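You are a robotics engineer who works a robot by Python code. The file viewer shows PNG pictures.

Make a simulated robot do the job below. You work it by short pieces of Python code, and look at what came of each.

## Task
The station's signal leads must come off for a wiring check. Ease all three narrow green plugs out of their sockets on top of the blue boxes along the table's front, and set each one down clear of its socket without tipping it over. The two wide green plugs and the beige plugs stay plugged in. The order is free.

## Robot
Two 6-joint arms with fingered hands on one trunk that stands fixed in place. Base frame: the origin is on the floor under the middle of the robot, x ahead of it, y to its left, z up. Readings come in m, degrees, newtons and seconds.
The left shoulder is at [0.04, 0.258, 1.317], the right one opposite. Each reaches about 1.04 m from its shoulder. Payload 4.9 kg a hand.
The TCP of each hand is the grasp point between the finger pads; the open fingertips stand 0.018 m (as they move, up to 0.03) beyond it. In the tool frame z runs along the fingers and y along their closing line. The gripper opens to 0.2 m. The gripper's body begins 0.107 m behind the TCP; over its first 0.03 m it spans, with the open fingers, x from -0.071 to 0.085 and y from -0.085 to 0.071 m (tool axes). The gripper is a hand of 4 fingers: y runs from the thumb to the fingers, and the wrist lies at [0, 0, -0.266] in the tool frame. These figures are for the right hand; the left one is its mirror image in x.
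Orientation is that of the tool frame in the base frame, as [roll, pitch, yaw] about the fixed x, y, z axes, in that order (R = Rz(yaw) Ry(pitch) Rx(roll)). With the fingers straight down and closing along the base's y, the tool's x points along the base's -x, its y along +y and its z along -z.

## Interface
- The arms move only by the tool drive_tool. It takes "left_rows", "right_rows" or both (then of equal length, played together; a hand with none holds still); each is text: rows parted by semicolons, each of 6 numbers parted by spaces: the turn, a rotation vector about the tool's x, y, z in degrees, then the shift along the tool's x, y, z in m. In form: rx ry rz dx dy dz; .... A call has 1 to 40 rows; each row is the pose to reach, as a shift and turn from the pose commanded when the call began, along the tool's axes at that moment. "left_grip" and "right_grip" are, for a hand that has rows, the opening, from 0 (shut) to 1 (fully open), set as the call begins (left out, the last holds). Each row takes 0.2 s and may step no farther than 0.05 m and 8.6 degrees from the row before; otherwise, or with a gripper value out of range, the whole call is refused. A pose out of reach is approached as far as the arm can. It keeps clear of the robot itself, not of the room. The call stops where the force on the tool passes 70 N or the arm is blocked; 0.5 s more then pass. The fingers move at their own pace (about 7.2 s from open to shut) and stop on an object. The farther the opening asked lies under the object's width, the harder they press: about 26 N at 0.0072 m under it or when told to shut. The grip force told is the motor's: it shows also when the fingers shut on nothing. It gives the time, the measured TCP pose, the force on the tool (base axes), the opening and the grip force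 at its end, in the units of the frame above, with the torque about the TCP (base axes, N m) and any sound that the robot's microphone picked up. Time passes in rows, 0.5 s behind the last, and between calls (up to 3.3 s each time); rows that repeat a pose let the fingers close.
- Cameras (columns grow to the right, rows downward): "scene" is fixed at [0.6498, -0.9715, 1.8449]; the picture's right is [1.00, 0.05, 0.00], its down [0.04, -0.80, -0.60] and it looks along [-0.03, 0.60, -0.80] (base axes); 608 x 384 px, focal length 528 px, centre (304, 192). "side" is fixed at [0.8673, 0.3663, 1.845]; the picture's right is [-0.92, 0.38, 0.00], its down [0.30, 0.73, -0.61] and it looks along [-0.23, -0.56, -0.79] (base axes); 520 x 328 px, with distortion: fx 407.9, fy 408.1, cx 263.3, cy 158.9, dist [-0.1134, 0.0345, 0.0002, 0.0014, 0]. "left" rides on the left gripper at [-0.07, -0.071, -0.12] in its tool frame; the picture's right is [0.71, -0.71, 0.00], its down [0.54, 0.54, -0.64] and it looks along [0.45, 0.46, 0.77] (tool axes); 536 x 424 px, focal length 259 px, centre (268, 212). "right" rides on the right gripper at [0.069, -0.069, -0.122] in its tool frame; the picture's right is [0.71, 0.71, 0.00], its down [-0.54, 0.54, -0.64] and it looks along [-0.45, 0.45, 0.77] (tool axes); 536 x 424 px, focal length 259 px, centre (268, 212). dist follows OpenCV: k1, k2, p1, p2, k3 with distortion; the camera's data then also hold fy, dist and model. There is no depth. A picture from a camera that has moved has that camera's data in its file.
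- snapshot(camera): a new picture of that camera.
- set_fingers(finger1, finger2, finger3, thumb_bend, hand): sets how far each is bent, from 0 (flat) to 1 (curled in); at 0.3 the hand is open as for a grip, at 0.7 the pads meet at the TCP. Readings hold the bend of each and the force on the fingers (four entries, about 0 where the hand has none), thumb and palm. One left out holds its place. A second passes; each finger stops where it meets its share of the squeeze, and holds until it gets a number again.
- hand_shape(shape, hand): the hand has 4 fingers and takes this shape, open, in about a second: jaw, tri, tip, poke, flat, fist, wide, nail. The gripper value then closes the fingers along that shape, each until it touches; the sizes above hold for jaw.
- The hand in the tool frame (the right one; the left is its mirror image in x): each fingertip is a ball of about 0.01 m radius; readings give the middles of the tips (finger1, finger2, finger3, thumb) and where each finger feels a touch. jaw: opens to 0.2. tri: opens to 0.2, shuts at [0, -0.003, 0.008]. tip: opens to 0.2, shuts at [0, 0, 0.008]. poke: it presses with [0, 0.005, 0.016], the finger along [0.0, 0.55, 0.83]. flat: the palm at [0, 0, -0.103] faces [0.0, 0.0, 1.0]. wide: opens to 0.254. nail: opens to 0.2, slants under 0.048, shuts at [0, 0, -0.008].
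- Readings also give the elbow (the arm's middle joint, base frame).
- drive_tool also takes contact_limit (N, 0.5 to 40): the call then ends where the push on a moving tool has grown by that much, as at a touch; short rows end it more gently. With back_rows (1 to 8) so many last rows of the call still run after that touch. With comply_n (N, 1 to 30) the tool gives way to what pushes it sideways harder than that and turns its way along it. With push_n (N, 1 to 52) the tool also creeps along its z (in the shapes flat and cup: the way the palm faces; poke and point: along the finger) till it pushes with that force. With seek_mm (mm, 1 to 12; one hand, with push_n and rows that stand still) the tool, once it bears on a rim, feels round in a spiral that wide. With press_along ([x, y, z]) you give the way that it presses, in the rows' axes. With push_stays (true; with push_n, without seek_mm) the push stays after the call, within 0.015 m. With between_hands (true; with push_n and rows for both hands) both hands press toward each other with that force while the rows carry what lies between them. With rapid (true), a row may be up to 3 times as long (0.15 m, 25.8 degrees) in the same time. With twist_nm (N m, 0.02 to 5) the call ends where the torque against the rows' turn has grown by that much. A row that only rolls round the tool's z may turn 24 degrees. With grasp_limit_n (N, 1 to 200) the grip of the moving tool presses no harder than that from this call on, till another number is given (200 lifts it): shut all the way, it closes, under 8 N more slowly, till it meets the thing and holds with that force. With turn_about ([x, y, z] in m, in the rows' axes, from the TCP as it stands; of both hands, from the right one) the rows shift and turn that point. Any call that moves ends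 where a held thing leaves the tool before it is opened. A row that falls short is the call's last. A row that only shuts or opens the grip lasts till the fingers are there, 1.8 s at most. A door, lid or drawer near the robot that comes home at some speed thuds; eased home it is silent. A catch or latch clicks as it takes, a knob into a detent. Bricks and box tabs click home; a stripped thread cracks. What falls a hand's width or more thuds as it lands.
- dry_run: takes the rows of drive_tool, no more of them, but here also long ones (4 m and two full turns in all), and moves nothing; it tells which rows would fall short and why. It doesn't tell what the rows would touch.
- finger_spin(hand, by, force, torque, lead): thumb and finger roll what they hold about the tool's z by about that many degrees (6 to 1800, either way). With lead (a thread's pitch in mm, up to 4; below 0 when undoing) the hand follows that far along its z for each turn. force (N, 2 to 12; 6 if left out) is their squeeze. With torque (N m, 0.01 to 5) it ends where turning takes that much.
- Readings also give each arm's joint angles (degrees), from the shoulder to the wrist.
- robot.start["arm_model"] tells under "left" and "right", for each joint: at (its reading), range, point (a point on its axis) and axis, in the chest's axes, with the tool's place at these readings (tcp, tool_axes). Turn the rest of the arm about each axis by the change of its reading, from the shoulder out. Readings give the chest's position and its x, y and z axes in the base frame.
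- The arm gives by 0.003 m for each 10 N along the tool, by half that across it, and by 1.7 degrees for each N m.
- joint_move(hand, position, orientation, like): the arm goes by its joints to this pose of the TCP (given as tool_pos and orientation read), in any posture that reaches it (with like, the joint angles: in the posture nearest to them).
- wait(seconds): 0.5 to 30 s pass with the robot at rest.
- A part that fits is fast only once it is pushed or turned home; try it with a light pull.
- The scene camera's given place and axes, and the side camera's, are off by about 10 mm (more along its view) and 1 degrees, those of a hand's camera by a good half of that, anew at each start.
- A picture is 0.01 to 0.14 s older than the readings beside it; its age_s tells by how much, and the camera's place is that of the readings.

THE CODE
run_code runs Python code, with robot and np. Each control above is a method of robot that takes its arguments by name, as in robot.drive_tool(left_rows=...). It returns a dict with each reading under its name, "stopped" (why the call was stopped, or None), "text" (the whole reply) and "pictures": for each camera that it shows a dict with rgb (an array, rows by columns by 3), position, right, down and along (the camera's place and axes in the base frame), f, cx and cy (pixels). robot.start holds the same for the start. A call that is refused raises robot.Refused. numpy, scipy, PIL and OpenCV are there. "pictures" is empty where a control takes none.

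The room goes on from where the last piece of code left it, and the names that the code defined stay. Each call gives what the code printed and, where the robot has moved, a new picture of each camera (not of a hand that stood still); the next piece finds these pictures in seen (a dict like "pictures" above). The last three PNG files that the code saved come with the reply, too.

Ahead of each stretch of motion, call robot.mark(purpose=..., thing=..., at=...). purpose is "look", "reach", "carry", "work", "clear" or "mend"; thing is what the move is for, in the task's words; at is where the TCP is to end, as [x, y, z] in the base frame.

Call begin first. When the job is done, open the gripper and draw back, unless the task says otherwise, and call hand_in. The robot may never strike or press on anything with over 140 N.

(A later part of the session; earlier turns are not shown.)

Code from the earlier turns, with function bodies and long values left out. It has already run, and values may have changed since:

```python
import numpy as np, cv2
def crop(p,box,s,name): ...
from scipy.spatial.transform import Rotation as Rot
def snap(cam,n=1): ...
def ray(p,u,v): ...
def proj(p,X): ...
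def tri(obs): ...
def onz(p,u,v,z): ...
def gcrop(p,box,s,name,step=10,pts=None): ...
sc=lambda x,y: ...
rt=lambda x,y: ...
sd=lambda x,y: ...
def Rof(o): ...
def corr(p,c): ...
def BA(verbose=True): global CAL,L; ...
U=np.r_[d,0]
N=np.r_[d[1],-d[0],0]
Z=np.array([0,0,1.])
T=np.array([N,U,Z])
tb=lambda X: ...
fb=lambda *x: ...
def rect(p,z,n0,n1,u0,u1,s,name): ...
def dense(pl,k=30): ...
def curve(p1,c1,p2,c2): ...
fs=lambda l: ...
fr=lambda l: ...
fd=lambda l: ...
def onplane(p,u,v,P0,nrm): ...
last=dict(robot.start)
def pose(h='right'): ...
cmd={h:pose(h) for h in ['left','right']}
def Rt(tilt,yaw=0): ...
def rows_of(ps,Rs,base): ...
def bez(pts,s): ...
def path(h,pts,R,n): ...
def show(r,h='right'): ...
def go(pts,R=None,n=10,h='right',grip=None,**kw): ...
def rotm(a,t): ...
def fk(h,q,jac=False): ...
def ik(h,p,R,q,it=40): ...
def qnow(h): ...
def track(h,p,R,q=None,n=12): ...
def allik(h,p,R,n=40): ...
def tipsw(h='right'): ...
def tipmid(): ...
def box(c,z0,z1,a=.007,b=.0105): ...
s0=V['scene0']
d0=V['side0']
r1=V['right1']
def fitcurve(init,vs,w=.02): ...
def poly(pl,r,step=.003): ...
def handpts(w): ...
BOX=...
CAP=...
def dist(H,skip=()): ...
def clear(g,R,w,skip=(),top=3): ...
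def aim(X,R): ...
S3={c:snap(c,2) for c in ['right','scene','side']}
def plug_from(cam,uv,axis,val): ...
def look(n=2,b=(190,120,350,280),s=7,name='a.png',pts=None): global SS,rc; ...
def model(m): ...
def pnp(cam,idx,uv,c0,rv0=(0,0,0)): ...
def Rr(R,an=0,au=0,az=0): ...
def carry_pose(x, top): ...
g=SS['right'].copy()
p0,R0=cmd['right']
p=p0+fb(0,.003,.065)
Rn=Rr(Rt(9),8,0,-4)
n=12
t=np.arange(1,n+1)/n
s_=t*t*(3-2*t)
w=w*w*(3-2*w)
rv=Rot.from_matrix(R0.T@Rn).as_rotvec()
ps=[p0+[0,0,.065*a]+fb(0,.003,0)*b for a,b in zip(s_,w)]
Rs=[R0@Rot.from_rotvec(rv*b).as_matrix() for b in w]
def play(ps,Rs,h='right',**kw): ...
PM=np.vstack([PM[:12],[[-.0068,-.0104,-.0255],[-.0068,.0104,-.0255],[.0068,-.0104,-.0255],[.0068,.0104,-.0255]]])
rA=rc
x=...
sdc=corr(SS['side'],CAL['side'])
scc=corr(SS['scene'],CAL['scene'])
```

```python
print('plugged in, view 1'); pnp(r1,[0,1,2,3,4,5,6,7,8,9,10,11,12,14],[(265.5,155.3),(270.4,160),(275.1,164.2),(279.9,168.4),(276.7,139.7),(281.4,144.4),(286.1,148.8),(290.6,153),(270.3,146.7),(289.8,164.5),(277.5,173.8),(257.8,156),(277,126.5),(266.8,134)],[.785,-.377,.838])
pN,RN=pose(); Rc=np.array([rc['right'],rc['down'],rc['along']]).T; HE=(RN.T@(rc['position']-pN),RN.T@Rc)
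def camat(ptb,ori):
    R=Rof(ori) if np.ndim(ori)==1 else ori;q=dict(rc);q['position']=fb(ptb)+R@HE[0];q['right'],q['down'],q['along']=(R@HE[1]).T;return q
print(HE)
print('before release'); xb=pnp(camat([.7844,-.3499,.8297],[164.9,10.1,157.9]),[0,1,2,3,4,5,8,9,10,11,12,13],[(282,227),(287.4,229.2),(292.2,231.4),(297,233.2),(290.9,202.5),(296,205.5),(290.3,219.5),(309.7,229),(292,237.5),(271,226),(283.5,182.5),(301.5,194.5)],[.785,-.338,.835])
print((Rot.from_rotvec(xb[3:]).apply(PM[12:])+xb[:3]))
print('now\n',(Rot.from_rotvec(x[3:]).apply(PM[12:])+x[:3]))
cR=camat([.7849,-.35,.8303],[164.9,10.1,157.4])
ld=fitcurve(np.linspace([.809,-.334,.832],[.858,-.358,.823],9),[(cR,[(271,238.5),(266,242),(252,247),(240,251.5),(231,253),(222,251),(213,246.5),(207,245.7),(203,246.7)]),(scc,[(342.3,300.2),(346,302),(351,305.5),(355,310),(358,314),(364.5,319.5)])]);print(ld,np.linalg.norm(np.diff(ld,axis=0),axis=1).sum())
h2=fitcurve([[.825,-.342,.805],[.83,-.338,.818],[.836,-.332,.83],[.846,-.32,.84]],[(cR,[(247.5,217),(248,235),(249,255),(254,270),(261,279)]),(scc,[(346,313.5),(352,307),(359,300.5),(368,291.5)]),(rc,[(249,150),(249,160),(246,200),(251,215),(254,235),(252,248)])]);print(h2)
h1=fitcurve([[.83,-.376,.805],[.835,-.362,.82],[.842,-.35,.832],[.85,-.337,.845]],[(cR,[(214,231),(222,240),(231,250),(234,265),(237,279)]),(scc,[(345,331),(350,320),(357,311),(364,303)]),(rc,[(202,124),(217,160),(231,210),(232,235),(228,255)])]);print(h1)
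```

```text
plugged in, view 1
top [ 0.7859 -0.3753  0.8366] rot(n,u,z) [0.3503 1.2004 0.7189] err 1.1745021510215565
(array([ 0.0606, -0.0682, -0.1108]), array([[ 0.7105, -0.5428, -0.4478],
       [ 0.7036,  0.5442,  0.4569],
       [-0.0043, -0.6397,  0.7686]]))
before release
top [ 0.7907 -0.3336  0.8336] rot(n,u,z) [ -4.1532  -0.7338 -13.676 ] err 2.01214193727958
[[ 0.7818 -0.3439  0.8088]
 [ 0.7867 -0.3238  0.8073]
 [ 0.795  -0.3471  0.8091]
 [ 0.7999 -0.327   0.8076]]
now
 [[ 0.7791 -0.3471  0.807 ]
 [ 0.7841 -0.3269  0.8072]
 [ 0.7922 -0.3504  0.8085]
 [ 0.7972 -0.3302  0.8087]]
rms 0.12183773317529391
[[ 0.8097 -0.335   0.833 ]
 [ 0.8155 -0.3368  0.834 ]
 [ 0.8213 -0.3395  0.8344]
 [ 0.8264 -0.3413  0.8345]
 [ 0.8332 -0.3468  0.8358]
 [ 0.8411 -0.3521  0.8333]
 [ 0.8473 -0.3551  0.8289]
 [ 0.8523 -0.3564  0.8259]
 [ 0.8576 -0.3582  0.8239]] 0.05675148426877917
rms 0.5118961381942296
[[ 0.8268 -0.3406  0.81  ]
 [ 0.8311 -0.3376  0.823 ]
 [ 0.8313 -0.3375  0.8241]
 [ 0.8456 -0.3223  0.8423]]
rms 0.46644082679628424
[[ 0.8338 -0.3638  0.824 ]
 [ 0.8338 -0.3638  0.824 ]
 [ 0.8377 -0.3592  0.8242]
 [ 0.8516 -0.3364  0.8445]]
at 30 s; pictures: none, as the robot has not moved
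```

```python
ZB=.807
BOX['A']=(.776,.797,-.351,-.327,.8,.835)
for k in ('box1','box2','box3'): b=list(BOX[k]);b[1]=.803;BOX[k]=tuple(b)
def handpts(w):
    o={}
    for nm,s in (('f2',1),('th',-1)):
        o[nm]=poly([[0,s*(w/2+.01),.008],[0,s*(w/2+.0285),-.013],[0,s*(.066+(w-.036)*.27),-.047],[0,s*.058,-.112]],[.011,.012,.013,.013],.003)
    o['f1']=poly([[.058,0,-.112],[.14,0,-.0096]],[.013,.011],.005)
    o['f3']=poly(F3,[.013,.013,.012,.011],.005)
    o['cam']=np.array([[.069,-.069,-.122,.025],[0,0,-.14,.04]])
    o['palm']=np.array([[.045*np.cos(a),.045*np.sin(a),-.13,.027] for a in np.arange(6)*np.pi/3])
    return o
F3=[[-.058,0,-.112],[-.035,0,-.053],[.005,0,-.045],[.033,0,-.05]]
CAP['ldB']=poly([[.801,-.0895,.833],[.8178,-.0855,.8338],[.829,-.0817,.834],[.8412,-.0711,.8317],[.8443,-.0735,.8247],[.86,-.08,.8235]],.0016)
CAP['ldC']=poly([[.791,.0447,.833],[.807,.048,.835],[.82,.053,.836],[.835,.063,.835],[.861,.054,.825]],.0016)
CAP['ldW2']=poly([[.791,-.015,.843],[.807,-.012,.844],[.835,0,.842],[.861,-.005,.825]],.0016)
def Rn_(lean,tilt=0,yaw=0):
    l=np.radians(lean);z=-Z*np.cos(l)+U*np.sin(l);return Rr(Rr(np.array([np.cross(N,z),N,z]).T,0,-tilt),0,0,yaw)
q=None
def test(nm,g,R,w,skip):
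    global q
    q2,e,m=track('right',aim(g,R),R,q)
    if e<.002:q=q2
    print(nm,q2.round(0),round(e,4),round(m),clear(g,R,w,skip))
for l in (8,12):
    print('lean',l);q=None
    test('hoverB',[.7944,-.10,.91],Rn_(l),.036,[]);test('B',[.7944,-.10,.828],Rn_(l),.03,['B']);test('Bshut',[.7944,-.10,.828],Rn_(l),.01,['B'])
    test('Bset',[.7935,-.068,.824],Rn_(l,0,-12),.026,['B','ldB'])
qB=q
for l,t in ((20,0),(25,0),(30,0),(20,4),(25,4)):
    print('lean',l,t);q=qB
    test('hoverC',[.7844,.034,.88],Rn_(l,t),.03,[]);test('C',[.7844,.034,.828],Rn_(l,t),.03,['C']);test('Cshut',[.7844,.034,.828],Rn_(l,t),.01,['C'])
    test('Cset',[.789,.071,.824],Rn_(l,t,-12),.026,['C','ldC'])
pl0,Rl0=cmd['left']
for p in ([.66,.30,1.08],[.70,.30,1.08]):
  for an,au in ((0,-15),(0,-25),(15,-20)):
    Rl=Rr(Rl0,an,au);print(p,an,au,track('left',np.array(p),Rl))
```

```text
lean 8
hoverB [  52.    4.   52.   57. -129.   58.] 0.0 27 [(46.1, 'th', 'be2at'), (46.6, 'th', 'cabB'), (57.5, 'f2', 'reg')]
B [  51.    3.   43.   47. -113.   47.] 0.0001 26 [(3.0, 'f2', 'ldB'), (10.0, 'th', 'box2'), (12.8, 'f3', 'cabB')]
Bshut [  51.    3.   43.   47. -113.   47.] 0.0001 26 [(0.6, 'f2', 'ldB'), (10.0, 'th', 'box2'), (11.0, 'f2', 'box2')]
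Bset [  50.    1.   44.   44. -111.   60.] 0.0 24 [(4.4, 'th', 'W2'), (6.0, 'th', 'box2'), (10.4, 'f2', 'box2')]
lean 12
hoverB [  51.    5.   53.   62. -128.   57.] 0.0 28 [(46.1, 'th', 'be2at'), (46.6, 'th', 'cabB'), (54.2, 'f2', 'reg')]
B [  50.    5.   44.   52. -113.   46.] 0.0001 28 [(3.0, 'f2', 'ldB'), (9.0, 'f3', 'cabB'), (10.0, 'th', 'box2')]
Bshut [  50.    5.   44.   52. -113.   46.] 0.0001 28 [(0.7, 'f2', 'ldB'), (9.0, 'f3', 'cabB'), (10.0, 'th', 'box2')]
Bset [  48.    2.   47.   48. -110.   59.] 0.0 25 [(4.4, 'th', 'W2'), (6.0, 'th', 'box2'), (10.4, 'f2', 'box2')]
lean 20 0
hoverC [  53.   -3.   45.   55. -113.   53.] 0.0001 20 [(34.6, 'f2', 'ldC'), (34.7, 'f2', 'C'), (34.7, 'th', 'C')]
C [  53.   -3.   38.   50. -103.   46.] 0.0 20 [(3.2, 'f2', 'ldC'), (10.0, 'th', 'box2'), (11.0, 'f2', 'box2')]
Cshut [  53.   -3.   38.   50. -103.   46.] 0.0 20 [(0.9, 'f2', 'ldC'), (10.0, 'f2', 'box2'), (10.0, 'th', 'box2')]
Cset [ 52.  -6.  39.  43. -97.  57.] 0.0 17 [(2.5, 'th', 'be2b'), (4.7, 'th', 'be2bt'), (6.0, 'th', 'box2')]
lean 25 0
hoverC [  51.   -1.   47.   60. -112.   51.] 0.0001 22 [(34.6, 'f2', 'ldC'), (34.7, 'f2', 'C'), (34.7, 'th', 'C')]
C [  51.   -1.   39.   55. -102.   44.] 0.0 22 [(3.2, 'f2', 'ldC'), (7.5, 'f3', 'W2'), (10.0, 'th', 'box2')]
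Cshut [  51.   -1.   39.   55. -102.   44.] 0.0 22 [(0.9, 'f2', 'ldC'), (7.5, 'f3', 'W2'), (10.0, 'f2', 'box2')]
Cset [ 49.  -5.  43.  48. -96.  55.] 0.0 18 [(2.5, 'th', 'be2b'), (5.0, 'th', 'be2bt'), (6.0, 'th', 'box2')]
lean 30 0
hoverC [  50.    0.   47.   65. -110.   49.] 0.0 23 [(34.6, 'f2', 'ldC'), (34.7, 'f2', 'C'), (34.7, 'th', 'C')]
C [  50.    0.   39.   61. -101.   41.] 0.0 23 [(2.3, 'f3', 'W2'), (3.2, 'f2', 'ldC'), (8.7, 'f2', 'ldW2')]
Cshut [  50.    0.   39.   61. -101.   41.] 0.0 23 [(0.9, 'f2', 'ldC'), (2.3, 'f3', 'W2'), (9.5, 'f3', 'ldW2')]
Cset [ 46.  -3.  46.  53. -94.  52.] 0.0001 20 [(2.5, 'th', 'be2b'), (5.1, 'th', 'be2bt'), (6.0, 'th', 'box2')]
lean 20 4
hoverC [  48.   -4.   53.   53. -112.   52.] 0.0001 19 [(33.1, 'th', 'C'), (36.3, 'f2', 'C'), (36.3, 'f2', 'ldC')]
C [  48.   -4.   46.   48. -103.   46.] 0.0 19 [(2.5, 'f2', 'ldC'), (8.3, 'th', 'box2'), (12.2, 'f3', 'W2')]
Cshut [  48.   -4.   46.   48. -103.   46.] 0.0 19 [(0.5, 'f2', 'ldC'), (9.0, 'th', 'box2'), (11.0, 'f2', 'box2')]
Cset [ 47.  -7.  46.  40. -97.  57.] 0.0 16 [(2.4, 'th', 'be2b'), (4.4, 'th', 'box2'), (4.7, 'th', 'be2bt')]
lean 25 4
hoverC [  47.   -2.   54.   58. -111.   50.] 0.0001 21 [(33.1, 'th', 'C'), (36.3, 'f2', 'C'), (36.3, 'f2', 'ldC')]
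C [  47.   -2.   47.   54. -102.   43.] 0.0 21 [(2.5, 'f2', 'ldC'), (7.4, 'f3', 'W2'), (8.3, 'th', 'box2')]
Cshut [  47.   -2.   47.   54. -102.   43.] 0.0 21 [(0.5, 'f2', 'ldC'), (7.4, 'f3', 'W2'), (9.0, 'th', 'box2')]
Cset [ 45.  -6.  49.  45. -95.  54.] 0.0 17 [(2.5, 'th', 'be2b'), (4.4, 'th', 'box2'), (4.9, 'th', 'be2bt')]
[0.66, 0.3, 1.08] 0 -15 (array([  40.5561,    9.5365,   98.1079,  103.8928, -180.3743,  162.2949]), np.float64(0.037504273101914246), np.float64(-23.346257007368422))
[0.66, 0.3, 1.08] 0 -25 (array([  34.2866,   13.0801,  106.5179,   85.7391, -154.5703,  141.8599]), np.float64(6.647494626367792e-05), np.float64(-10.266627280197042))
[0.66, 0.3, 1.08] 15 -20 (array([  35.3938,   -0.8959,  105.769 ,   60.2714, -162.3056,  133.4665]), np.float64(8.752515657181808e-05), np.float64(-3.740486994117788))
[0.7, 0.3, 1.08] 0 -15 (array([  45.4101,    7.9445,   89.1443,   96.3172, -174.7415,  155.3475]), np.float64(0.013264621824425537), np.float64(-18.97917286687283))
[0.7, 0.3, 1.08] 0 -25 (array([  38.7804,   10.9396,   98.3827,   76.2515, -146.8141,  132.6344]), np.float64(9.237204641599665e-05), np.float64(1.8537186315631615))
[0.7, 0.3, 1.08] 15 -20 (array([  39.7597,   -0.7509,   97.5164,   50.6669, -150.8623,  124.3018]), np.float64(5.481569375730242e-05), np.float64(1.4716202435481662))
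at 30 s; pictures: none, as the robot has not moved
```

```python
RB=Rn_(9); pB=aim([.7944,-.10,.885],RB)
robot.mark(purpose='reach',thing='narrow green plug with the red lead',at=[float(v) for v in pB])
r=robot.set_fingers(finger3=1,finger2=.625,thumb_bend=.625,hand='right'); last.update(r); show(r)
pl=np.array([.72,.30,1.06]); Rl=Rr(Rl0,0,-28)
print(track('left',pl,Rl))
p0=cmd['right'][0]
psR,RsR=path('right',[p0+[0,0,.07],pB+[0,0,.09],pB],RB,24)
psL,RsL=path('left',[pl],Rl,24)
print(robot.dry_run(right_rows=rows_of(psR,RsR,cmd['right']),left_rows=rows_of(psL,RsL,cmd['left']))['text'])
for p,R in list(zip(psR,RsR))[::2]: print(tb(p),clear(tb(p+R@[0,0,.008]),R,.038,top=1))
look(1,b=(0,0,536,424),s=2)
```

```text
t 31.0 stopped None tb [ 0.784  -0.3473  0.8924] ori [172.1, 9.1, 163.0] F(tb) [ 0.2578 -0.2521  0.3   ] Tq [-0.03, -0.03, 0.03] w 0.1298 gf 0.0
  bend [0.0, 0.62, 0.37, 0.62] ff [0.0, 0.0, 0.1, 0.0, 0.0, 0.0] tips [[0.1398, -0.0007, -0.0096], [-0.0002, 0.0301, 0.0082], [-0.0899, 0.0004, 0.0123], [0.0001, -0.0286, 0.0074]]
  extra {'left_mean force': [-0.05, -0.1, 0.31], 'right_mean force': [-0.09, 0.13, -0.15]}
(array([  37.0387,   10.9689,   96.5649,   66.8849, -134.0358,  122.4872]), np.float64(8.94030919674245e-05), np.float64(1.9062771635080722))
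left hand would fall short: row 3, 4 (row 3: the arm would meet the robot's body; short by 0.009 m and 1.0 degrees; another posture of the arm reaches the last pose)
left fingertips at the last pose, as now bent (base frame): [[0.814, 0.262, 1.105], [0.762, 0.403, 1.063], [0.634, 0.338, 1.003], [0.686, 0.197, 1.045]]
right fingertips at the last pose, as now bent (base frame): [[0.782, -0.131, 0.924], [0.783, -0.269, 0.885], [0.736, -0.351, 0.867], [0.726, -0.257, 0.885]]
[ 0.7856 -0.3459  0.8952] [(24.0, 'f2', 'cabB')]
[ 0.7857 -0.3446  0.9028] [(29.0, 'f2', 'cabB')]
[ 0.7859 -0.3374  0.9157] [(38.5, 'f2', 'cabB')]
[ 0.7865 -0.3192  0.9304] [(47.6, 'th', 'cabB')]
[ 0.7875 -0.288   0.9437] [(43.1, 'th', 'cabB')]
[ 0.7888 -0.2464  0.9523] [(46.6, 'th', 'cabB')]
[ 0.7902 -0.2009  0.9542] [(58.4, 'th', 'cabB')]
[ 0.7916 -0.1593  0.9485] [(30.0, 'th', 'cabB')]
[ 0.7926 -0.1281  0.9364] [(26.8, 'th', 'cabB')]
[ 0.7931 -0.1098  0.9205] [(34.4, 'th', 'cabB')]
[ 0.7934 -0.1026  0.9053] [(33.7, 'th', 'be2at')]
[ 0.7934 -0.1013  0.8957] [(29.4, 'th', 'be2at')]
at 31 s; pictures: scene, side, a.png
```

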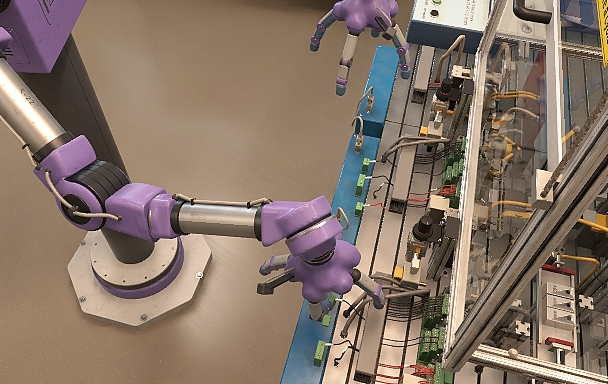

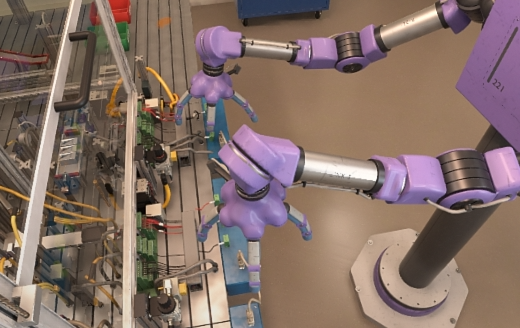

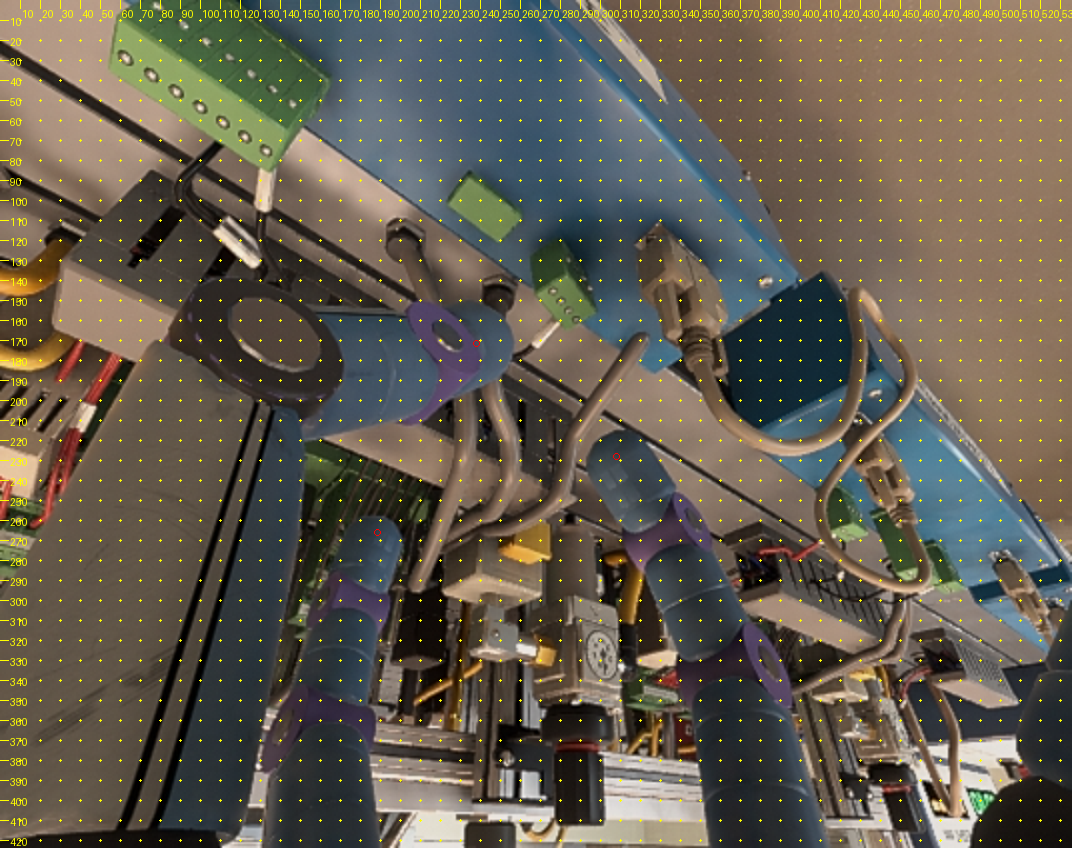

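```python
def path2(h,pts,R,n,a=0.,b=1.):
    ps,_=path(h,pts,R,n);R0=cmd[h][1];t=np.clip((np.arange(1,n+1)/n-a)/(b-a),0,1);s=t*t*(3-2*t);rv=Rot.from_matrix(R0.T@R).as_rotvec()
    return ps,[R0@Rot.from_rotvec(rv*x).as_matrix() for x in s]
for pl,a in (([.72,.30,1.06],.1),([.76,.30,1.06],.05),([.78,.30,1.06],.0)):
    psL,RsL=path2('left',[np.array(pl)],Rl,24,a)
    print(pl,a,robot.dry_run(right_rows=rows_of(psR,RsR,cmd['right']),left_rows=rows_of(psL,RsL,cmd['left']))['text'])
look(1,b=(0,0,536,424),s=2)
```

```text
[0.72, 0.3, 1.06] 0.1 every row is in reach
left fingertips at the last pose, as now bent (base frame): [[0.814, 0.262, 1.105], [0.762, 0.403, 1.063], [0.634, 0.338, 1.003], [0.686, 0.197, 1.045]]
right fingertips at the last pose, as now bent (base frame): [[0.782, -0.131, 0.924], [0.783, -0.269, 0.885], [0.736, -0.351, 0.867], [0.726, -0.257, 0.885]]
[0.76, 0.3, 1.06] 0.05 every row is in reach
left fingertips at the last pose, as now bent (base frame): [[0.854, 0.262, 1.105], [0.802, 0.403, 1.063], [0.674, 0.338, 1.003], [0.726, 0.197, 1.045]]
right fingertips at the last pose, as now bent (base frame): [[0.782, -0.131, 0.924], [0.783, -0.269, 0.885], [0.736, -0.351, 0.867], [0.726, -0.257, 0.885]]
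[0.78, 0.3, 1.06] 0.0 every row is in reach
left fingertips at the last pose, as now bent (base frame): [[0.874, 0.262, 1.105], [0.822, 0.403, 1.063], [0.694, 0.338, 1.003], [0.746, 0.197, 1.045]]
right fingertips at the last pose, as now bent (base frame): [[0.782, -0.131, 0.924], [0.783, -0.269, 0.885], [0.736, -0.351, 0.867], [0.726, -0.257, 0.885]]
at 31 s; pictures: scene, side, a.png
```

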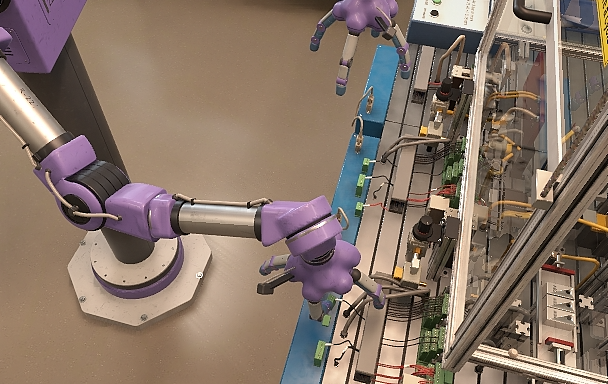

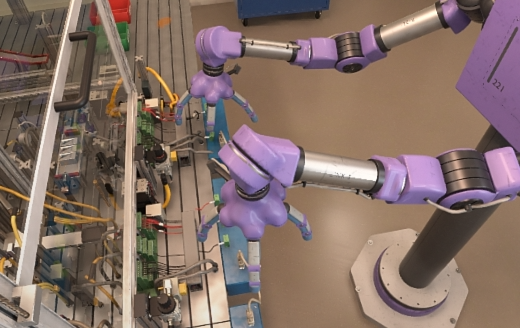

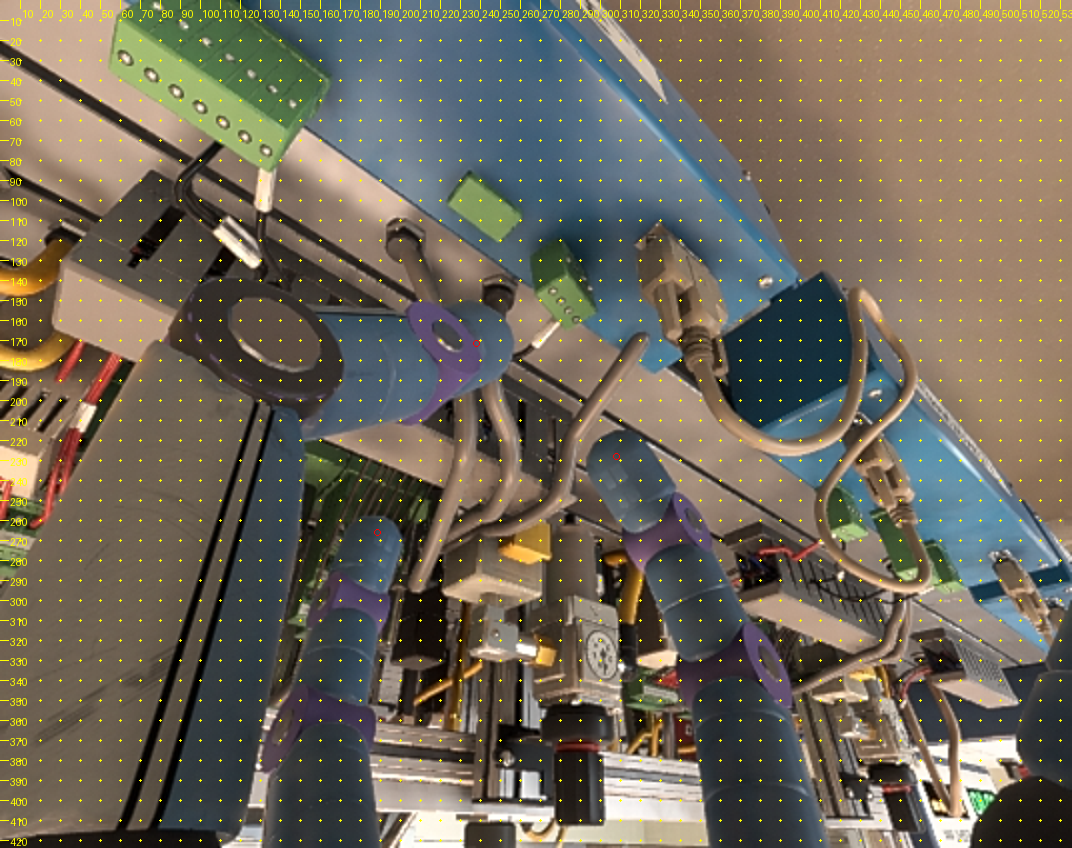

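```python
pB=aim([.7944,-.10,.905],RB); p0=cmd['right'][0]
robot.mark(purpose='reach',thing='narrow green plug with the red lead',at=[float(v) for v in pB])
psR,RsR=path('right',[p0+[0,0,.07],pB+[0,0,.07],pB],RB,22)
psL,RsL=path2('left',[np.array([.74,.30,1.06])],Rl,22,.1)
r=robot.drive_tool(right_rows=rows_of(psR,RsR,cmd['right']),left_rows=rows_of(psL,RsL,cmd['left'])); last.update(r); show(r); show(r,'left')
cmd['right']=(psR[-1],RsR[-1]); cmd['left']=(psL[-1],RsL[-1])
print('off',tb(pose()[0]-cmd['right'][0]),Rot.from_matrix(pose()[1]@cmd['right'][1].T).as_rotvec(degrees=True))
look(4,b=(0,0,536,424),s=2,pts=np.array([L['B'],L['C']]))
gcrop(SS['scene'],(290,265,390,355),10,'b.png')
gcrop(SS['side'],(165,110,305,290),7,'c.png')
```

```text
t 35.8 stopped None tb [ 0.7909 -0.1031  0.9125] ori [180.0, -8.7, 77.9] F(tb) [-1.0083 -1.0312  0.    ] Tq [-0.02, 0.02, -0.05] w 0.1293 gf 0.0
  bend [0.0, 0.62, 1.0, 0.63] ff [0.1, 0.0, 0.1, 0.1, 0.0, 0.0] tips [[0.1398, -0.0007, -0.0096], [-0.0002, 0.0301, 0.0082], [0.0251, 0.0, -0.0567], [-0.0004, -0.0271, 0.0071]]
  extra {"left joints allow a turn about the tool's z of": [290.0, -50.0], "right joints allow a turn about the tool's z of": [110.0, -230.0]}
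t 35.8 stopped None tb [0.661  0.4477 1.0587] ori [174.7, 27.2, 157.0] F(tb) [0.1278 0.8448 0.8   ] Tq [0.01, 0.0, 0.04] w 0.1997 gf 0.1
  bend [0.3, 0.3, 0.3, 0.3] ff [0.0, 0.0, 0.1, 0.0, 0.0, 0.0] tips [[-0.1097, 0.0001, 0.0079], [-0.0006, 0.1102, 0.008], [0.11, 0.0001, 0.0083], [0.0003, -0.1099, 0.0078]]
  extra {"left joints allow a turn about the tool's z of": [290.0, -50.0], "right joints allow a turn about the tool's z of": [110.0, -230.0]}
off [-0.0025 -0.0018 -0.0018] [-0.2934  0.0625 -0.1467]
at 36 s; pictures: scene, right, left, side, a.png, b.png, c.png
```

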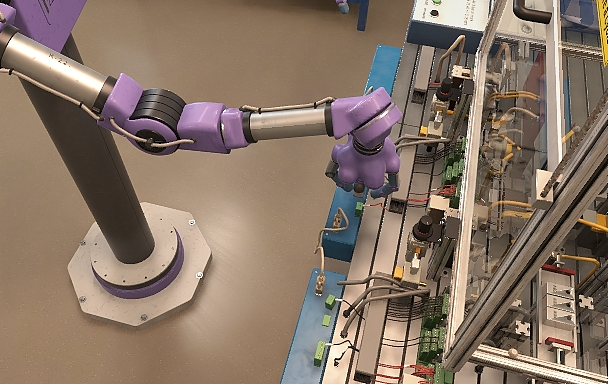

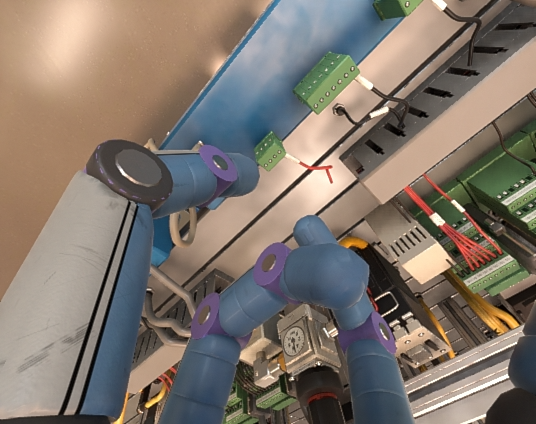

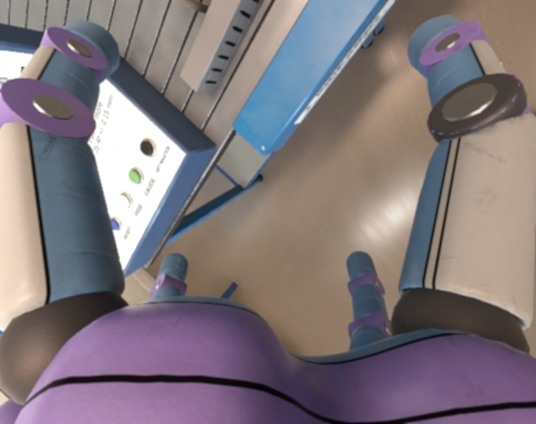

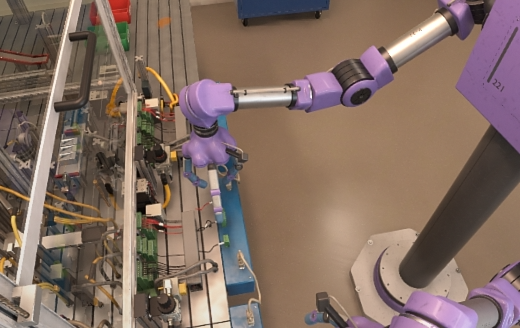

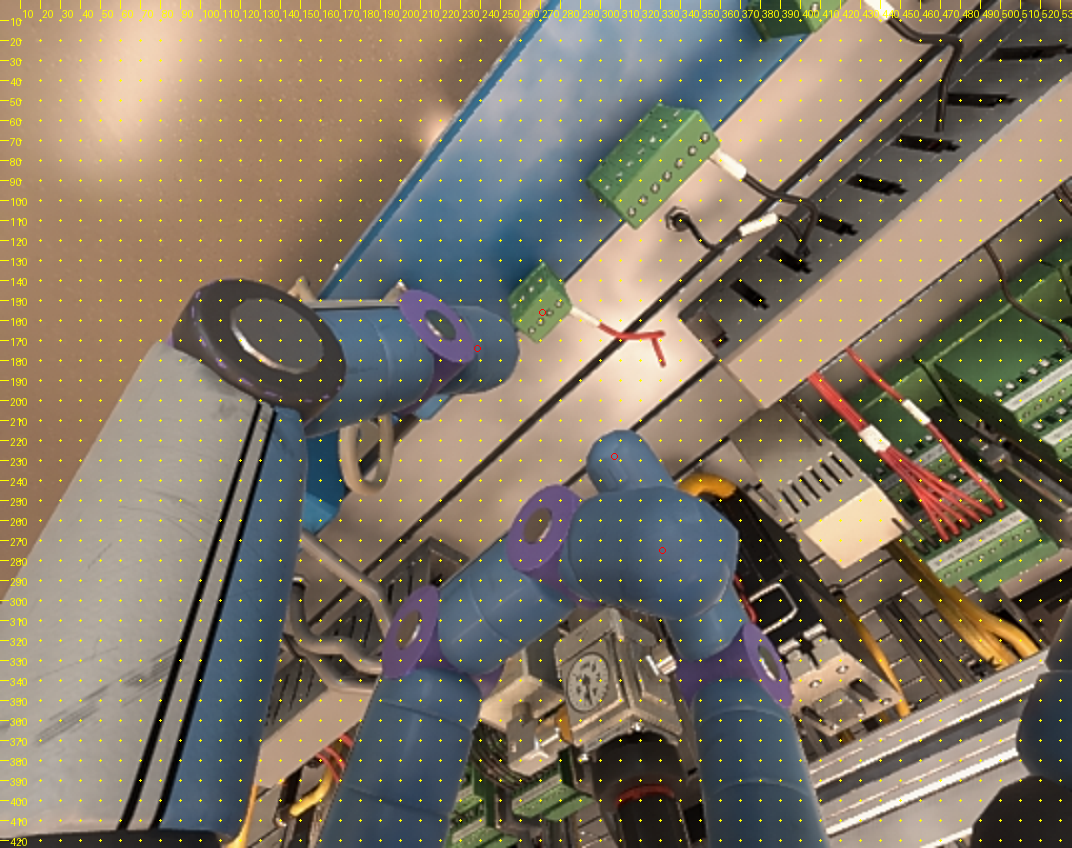

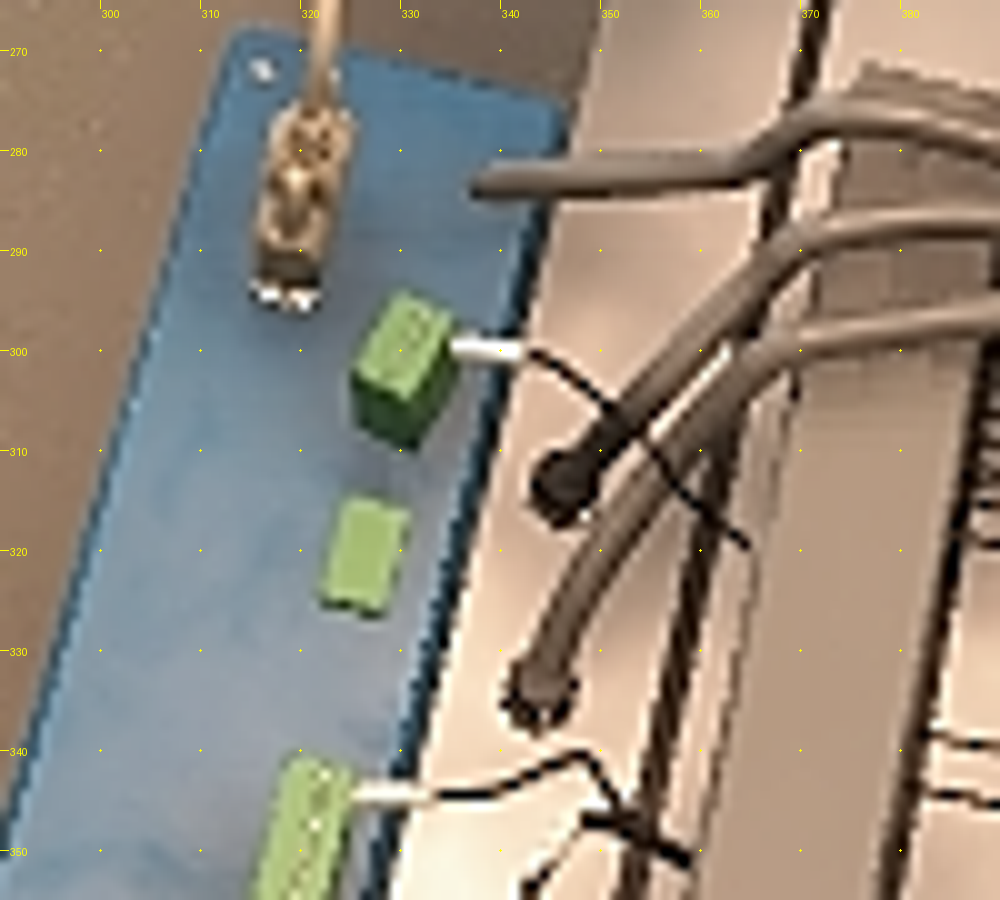

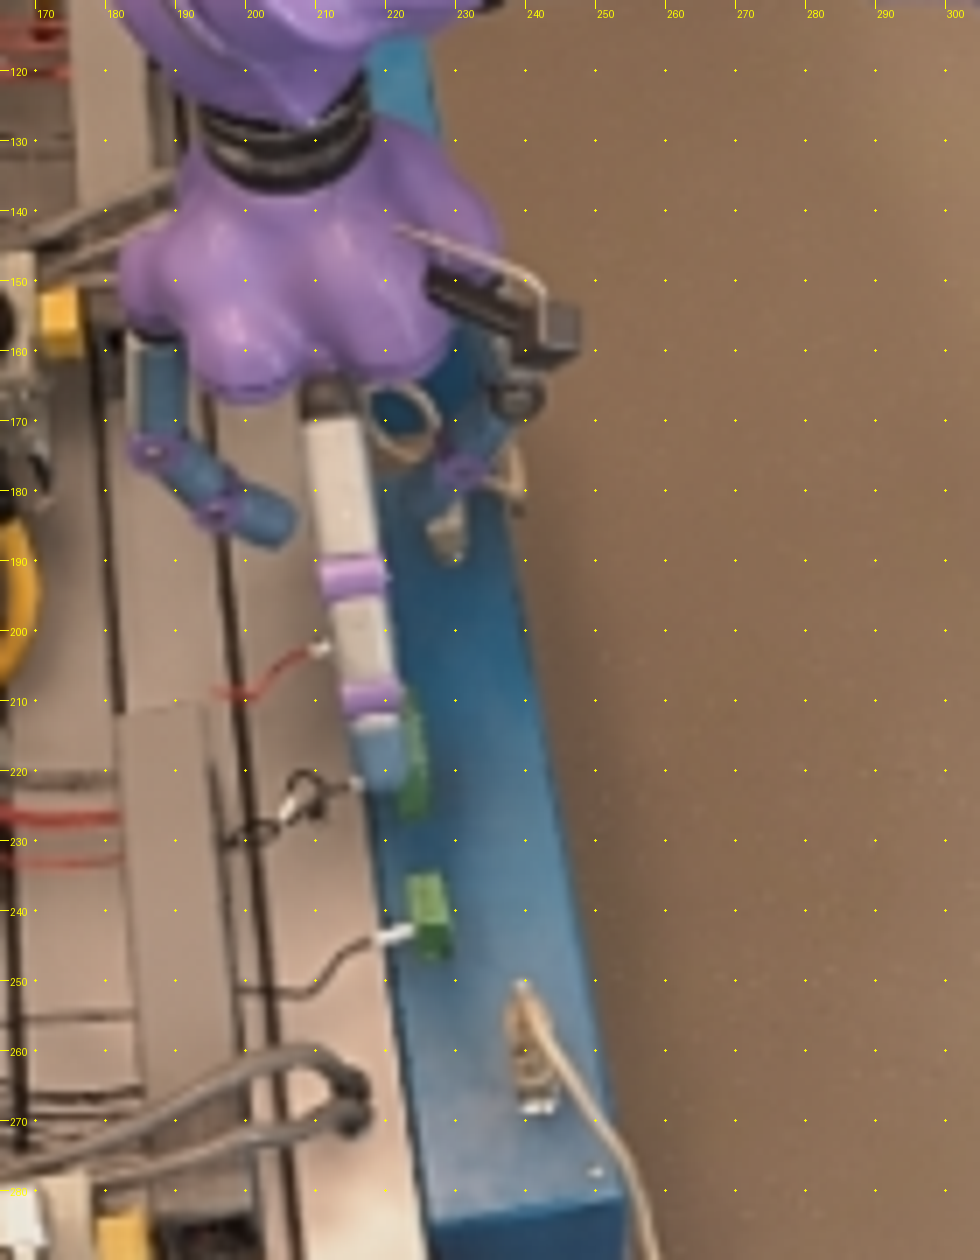

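```python
SB=dict(SS); rB=rc
gcrop(SS['right'],(240,40,380,195),8,'a.png',pts=proj(rc,np.vstack([box(tb(L['B']),.8115,.838,.0068,.0104)])))
gcrop(SS['right'],(360,0,500,100),8,'b.png')
```

```text
at 36 s; pictures: a.png, b.png
```

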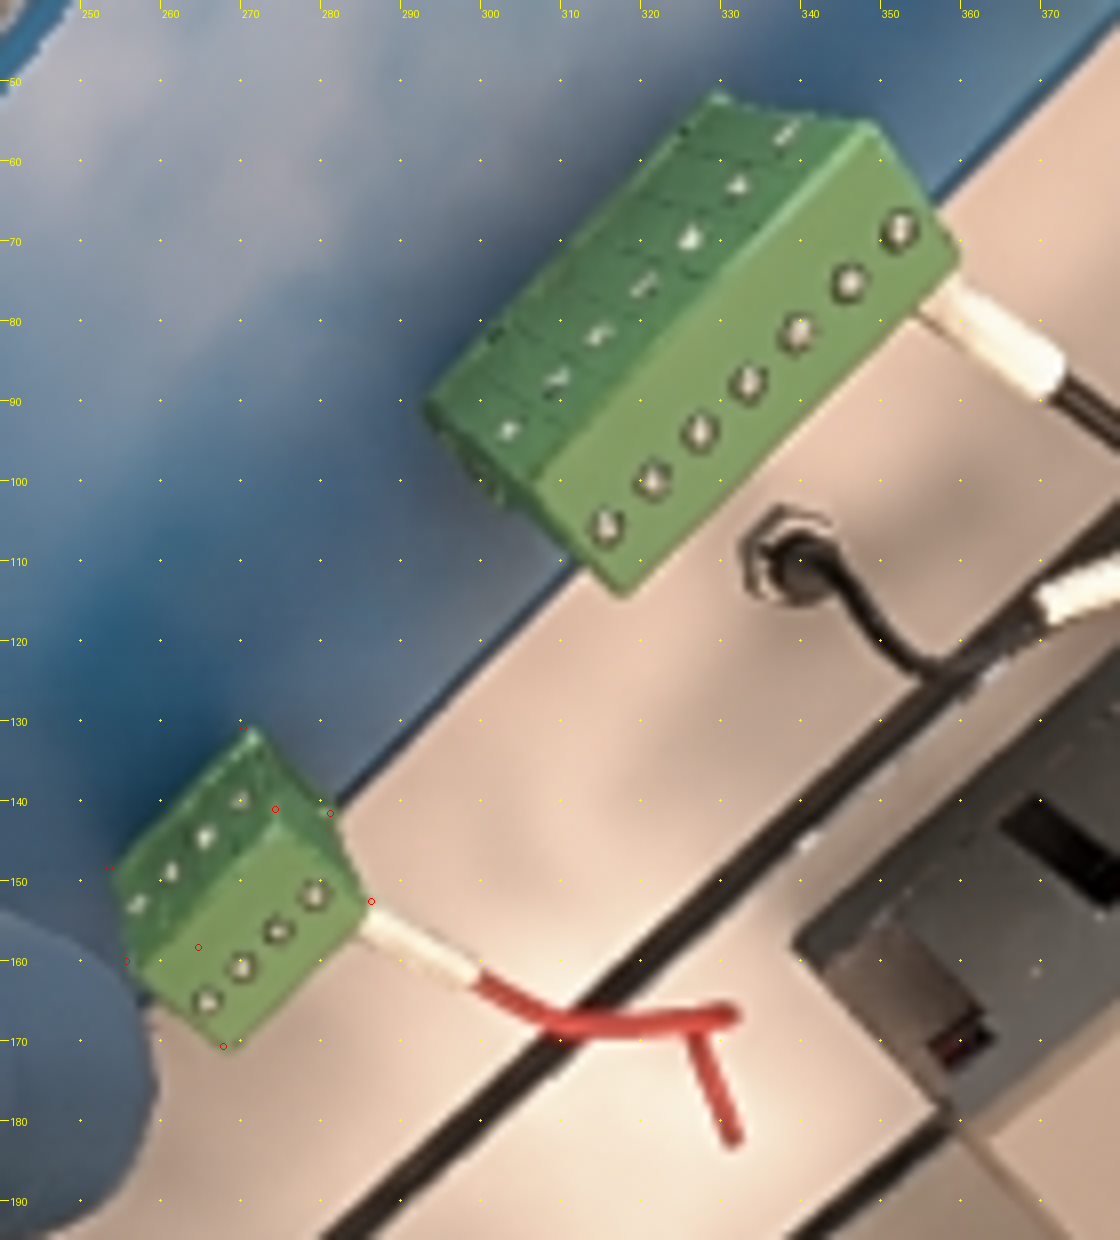

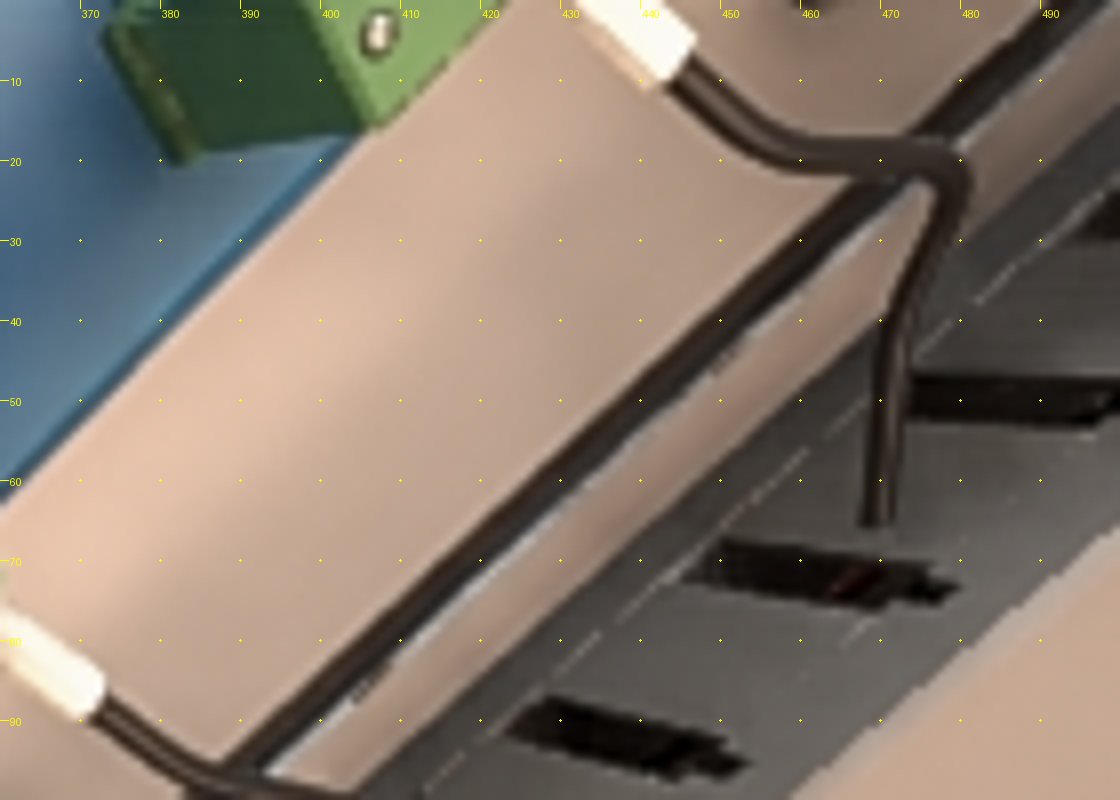

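```python
xB=pnp(rc,[0,1,2,3,4,5,6,7,9,10,11],[(265.8,165),(270.3,160.9),(274.8,156.3),(279.3,151.7),(257,153),(261.3,149),(265.6,144.4),(270,140),(274.7,141.7),(286.7,153.6),(268.4,172)],[.794,-.097,.838])
print('B on z',tb(onz(rc,271.5,157,.838)),'W2',[tb(onz(rc,*uv,.8475)) for uv in [(305,101),(317.7,115.3),(360.5,72),(349,54.7)]],'W2 plate',tb(onz(rc,292.3,91,.811)),tb(onz(rc,303,103.5,.811)))
print('box edge',tb(onz(rc,283,141.5,.807)),tb(onz(rc,313,111,.807)))
ldB=fitcurve([[.8178,-.0855,.8338],[.829,-.0817,.834],[.836,-.076,.834],[.8412,-.0711,.8317],[.8432,-.072,.827],[.846,-.074,.8247],[.86,-.08,.8235]],[(rc,[(299.7,162.6),(308,167.5),(318,168.3),(331.5,166.7),(326.5,168.5),(332,183)]),(rA,[(409.5,271.7),(397.5,279.3),(395,277),(392,274.7),(379,276.3)]),(d0,[(209.5,202.8),(204.5,205),(201,209.7),(195.3,208.7)])]);print(ldB,np.linalg.norm(np.diff(ldB,axis=0),axis=1).sum())
print('B ends',tb(tri([(rc,299.7,162.6),(rA,409.5,271.7)])[0]),tb(tri([(rc,332,183),(rA,379,276.3)])[0]))
ldC=fitcurve([[.807,.048,.835],[.818,.051,.836],[.828,.059,.836],[.835,.063,.835],[.845,.058,.829],[.861,.054,.825]],[(rc,[(445,9),(455,17.5),(461,19),(475,19.3),(479.5,23),(472,40),(469.6,65.5)]),(d0,[(218.5,244.2),(214,246),(209,252),(198.6,251.3)]),(s0,[(376,161.3),(380,161.3),(386,158.5),(388,159.5),(393,164.5),(397,166.6)])]);print(ldC,np.linalg.norm(np.diff(ldC,axis=0),axis=1).sum())
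F3=[[-.058,0,-.112],[-.04,0,-.052],[-.002,0,-.043],[.025,0,-.057]]
OFF=pose()[0]-cmd['right'][0]
gB=[.7948,-.1003,.828]; print(clear(gB,RB,.038,['B']))
p=aim(gB,RB)
robot.mark(purpose='reach',thing='narrow green plug with the red lead',at=[float(v) for v in p])
r=go([p],RB,16,contact_limit=3)
print([tb(t) for t in tipsw()])
look(pts=box(tb(L['B']),.8115,.838,.0068,.0104))
gcrop(SS['scene'],(315,160,405,250),10,'b.png')
```

```text
top [ 0.7944 -0.0972  0.8395] rot(n,u,z) [-1.4065 -0.128  -0.3477] err 0.35236763311152686
B on z [ 0.7949 -0.0972  0.838 ] W2 [array([ 0.78  , -0.0518,  0.8475]), array([ 0.7938, -0.0516,  0.8475]), array([ 0.7934, -0.0146,  0.8475]), array([ 0.7798, -0.0144,  0.8475])] W2 plate [ 0.7782 -0.0525  0.811 ] [ 0.7915 -0.0527  0.811 ]
box edge [ 0.8037 -0.0861  0.807 ] [ 0.8035 -0.0506  0.807 ]
rms 0.14976953571391796
[[ 0.8174 -0.0855  0.8339]
 [ 0.8291 -0.0809  0.8345]
 [ 0.8356 -0.0758  0.8335]
 [ 0.8411 -0.0709  0.8319]
 [ 0.8435 -0.0713  0.8277]
 [ 0.8463 -0.0748  0.8248]
 [ 0.8589 -0.0792  0.824 ]] 0.05192740846447665
B ends [ 0.8174 -0.0856  0.834 ] [ 0.8607 -0.0799  0.8238]
rms 0.1790740480628016
[[0.8084 0.0482 0.8344]
 [0.818  0.0514 0.8352]
 [0.8276 0.0599 0.8359]
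 [0.8338 0.0636 0.8326]
 [0.846  0.0593 0.8258]
 [0.8608 0.054  0.8235]] 0.06146000857257317
[(4.4, 'f2', 'ldB'), (9.6, 'f3', 'cabB'), (10.0, 'th', 'box2')]
t 39.8 stopped None tb [ 0.7954 -0.1014  0.8351] ori [180.0, -8.7, 78.0] F(tb) [-0.3913 -0.0828  0.8   ] Tq [0.0, -0.01, 0.0] w 0.1293 gf 0.1
  bend [0.0, 0.62, 1.0, 0.63] ff [0.0, 0.0, 0.0, 0.0, 0.1, 0.0] tips [[0.1398, -0.0007, -0.0096], [-0.0002, 0.0301, 0.0082], [0.0251, 0.0, -0.0567], [-0.0004, -0.0271, 0.0071]]
  extra {"right joints allow a turn about the tool's z of": [120.0, -210.0]}
[array([0.7949, 0.0354, 0.8657]), array([ 0.8255, -0.1003,  0.827 ]), array([ 0.7955, -0.0851,  0.8949]), array([ 0.7683, -0.1007,  0.828 ])]
at 40 s; pictures: scene, right, side, a.png, b.png
```

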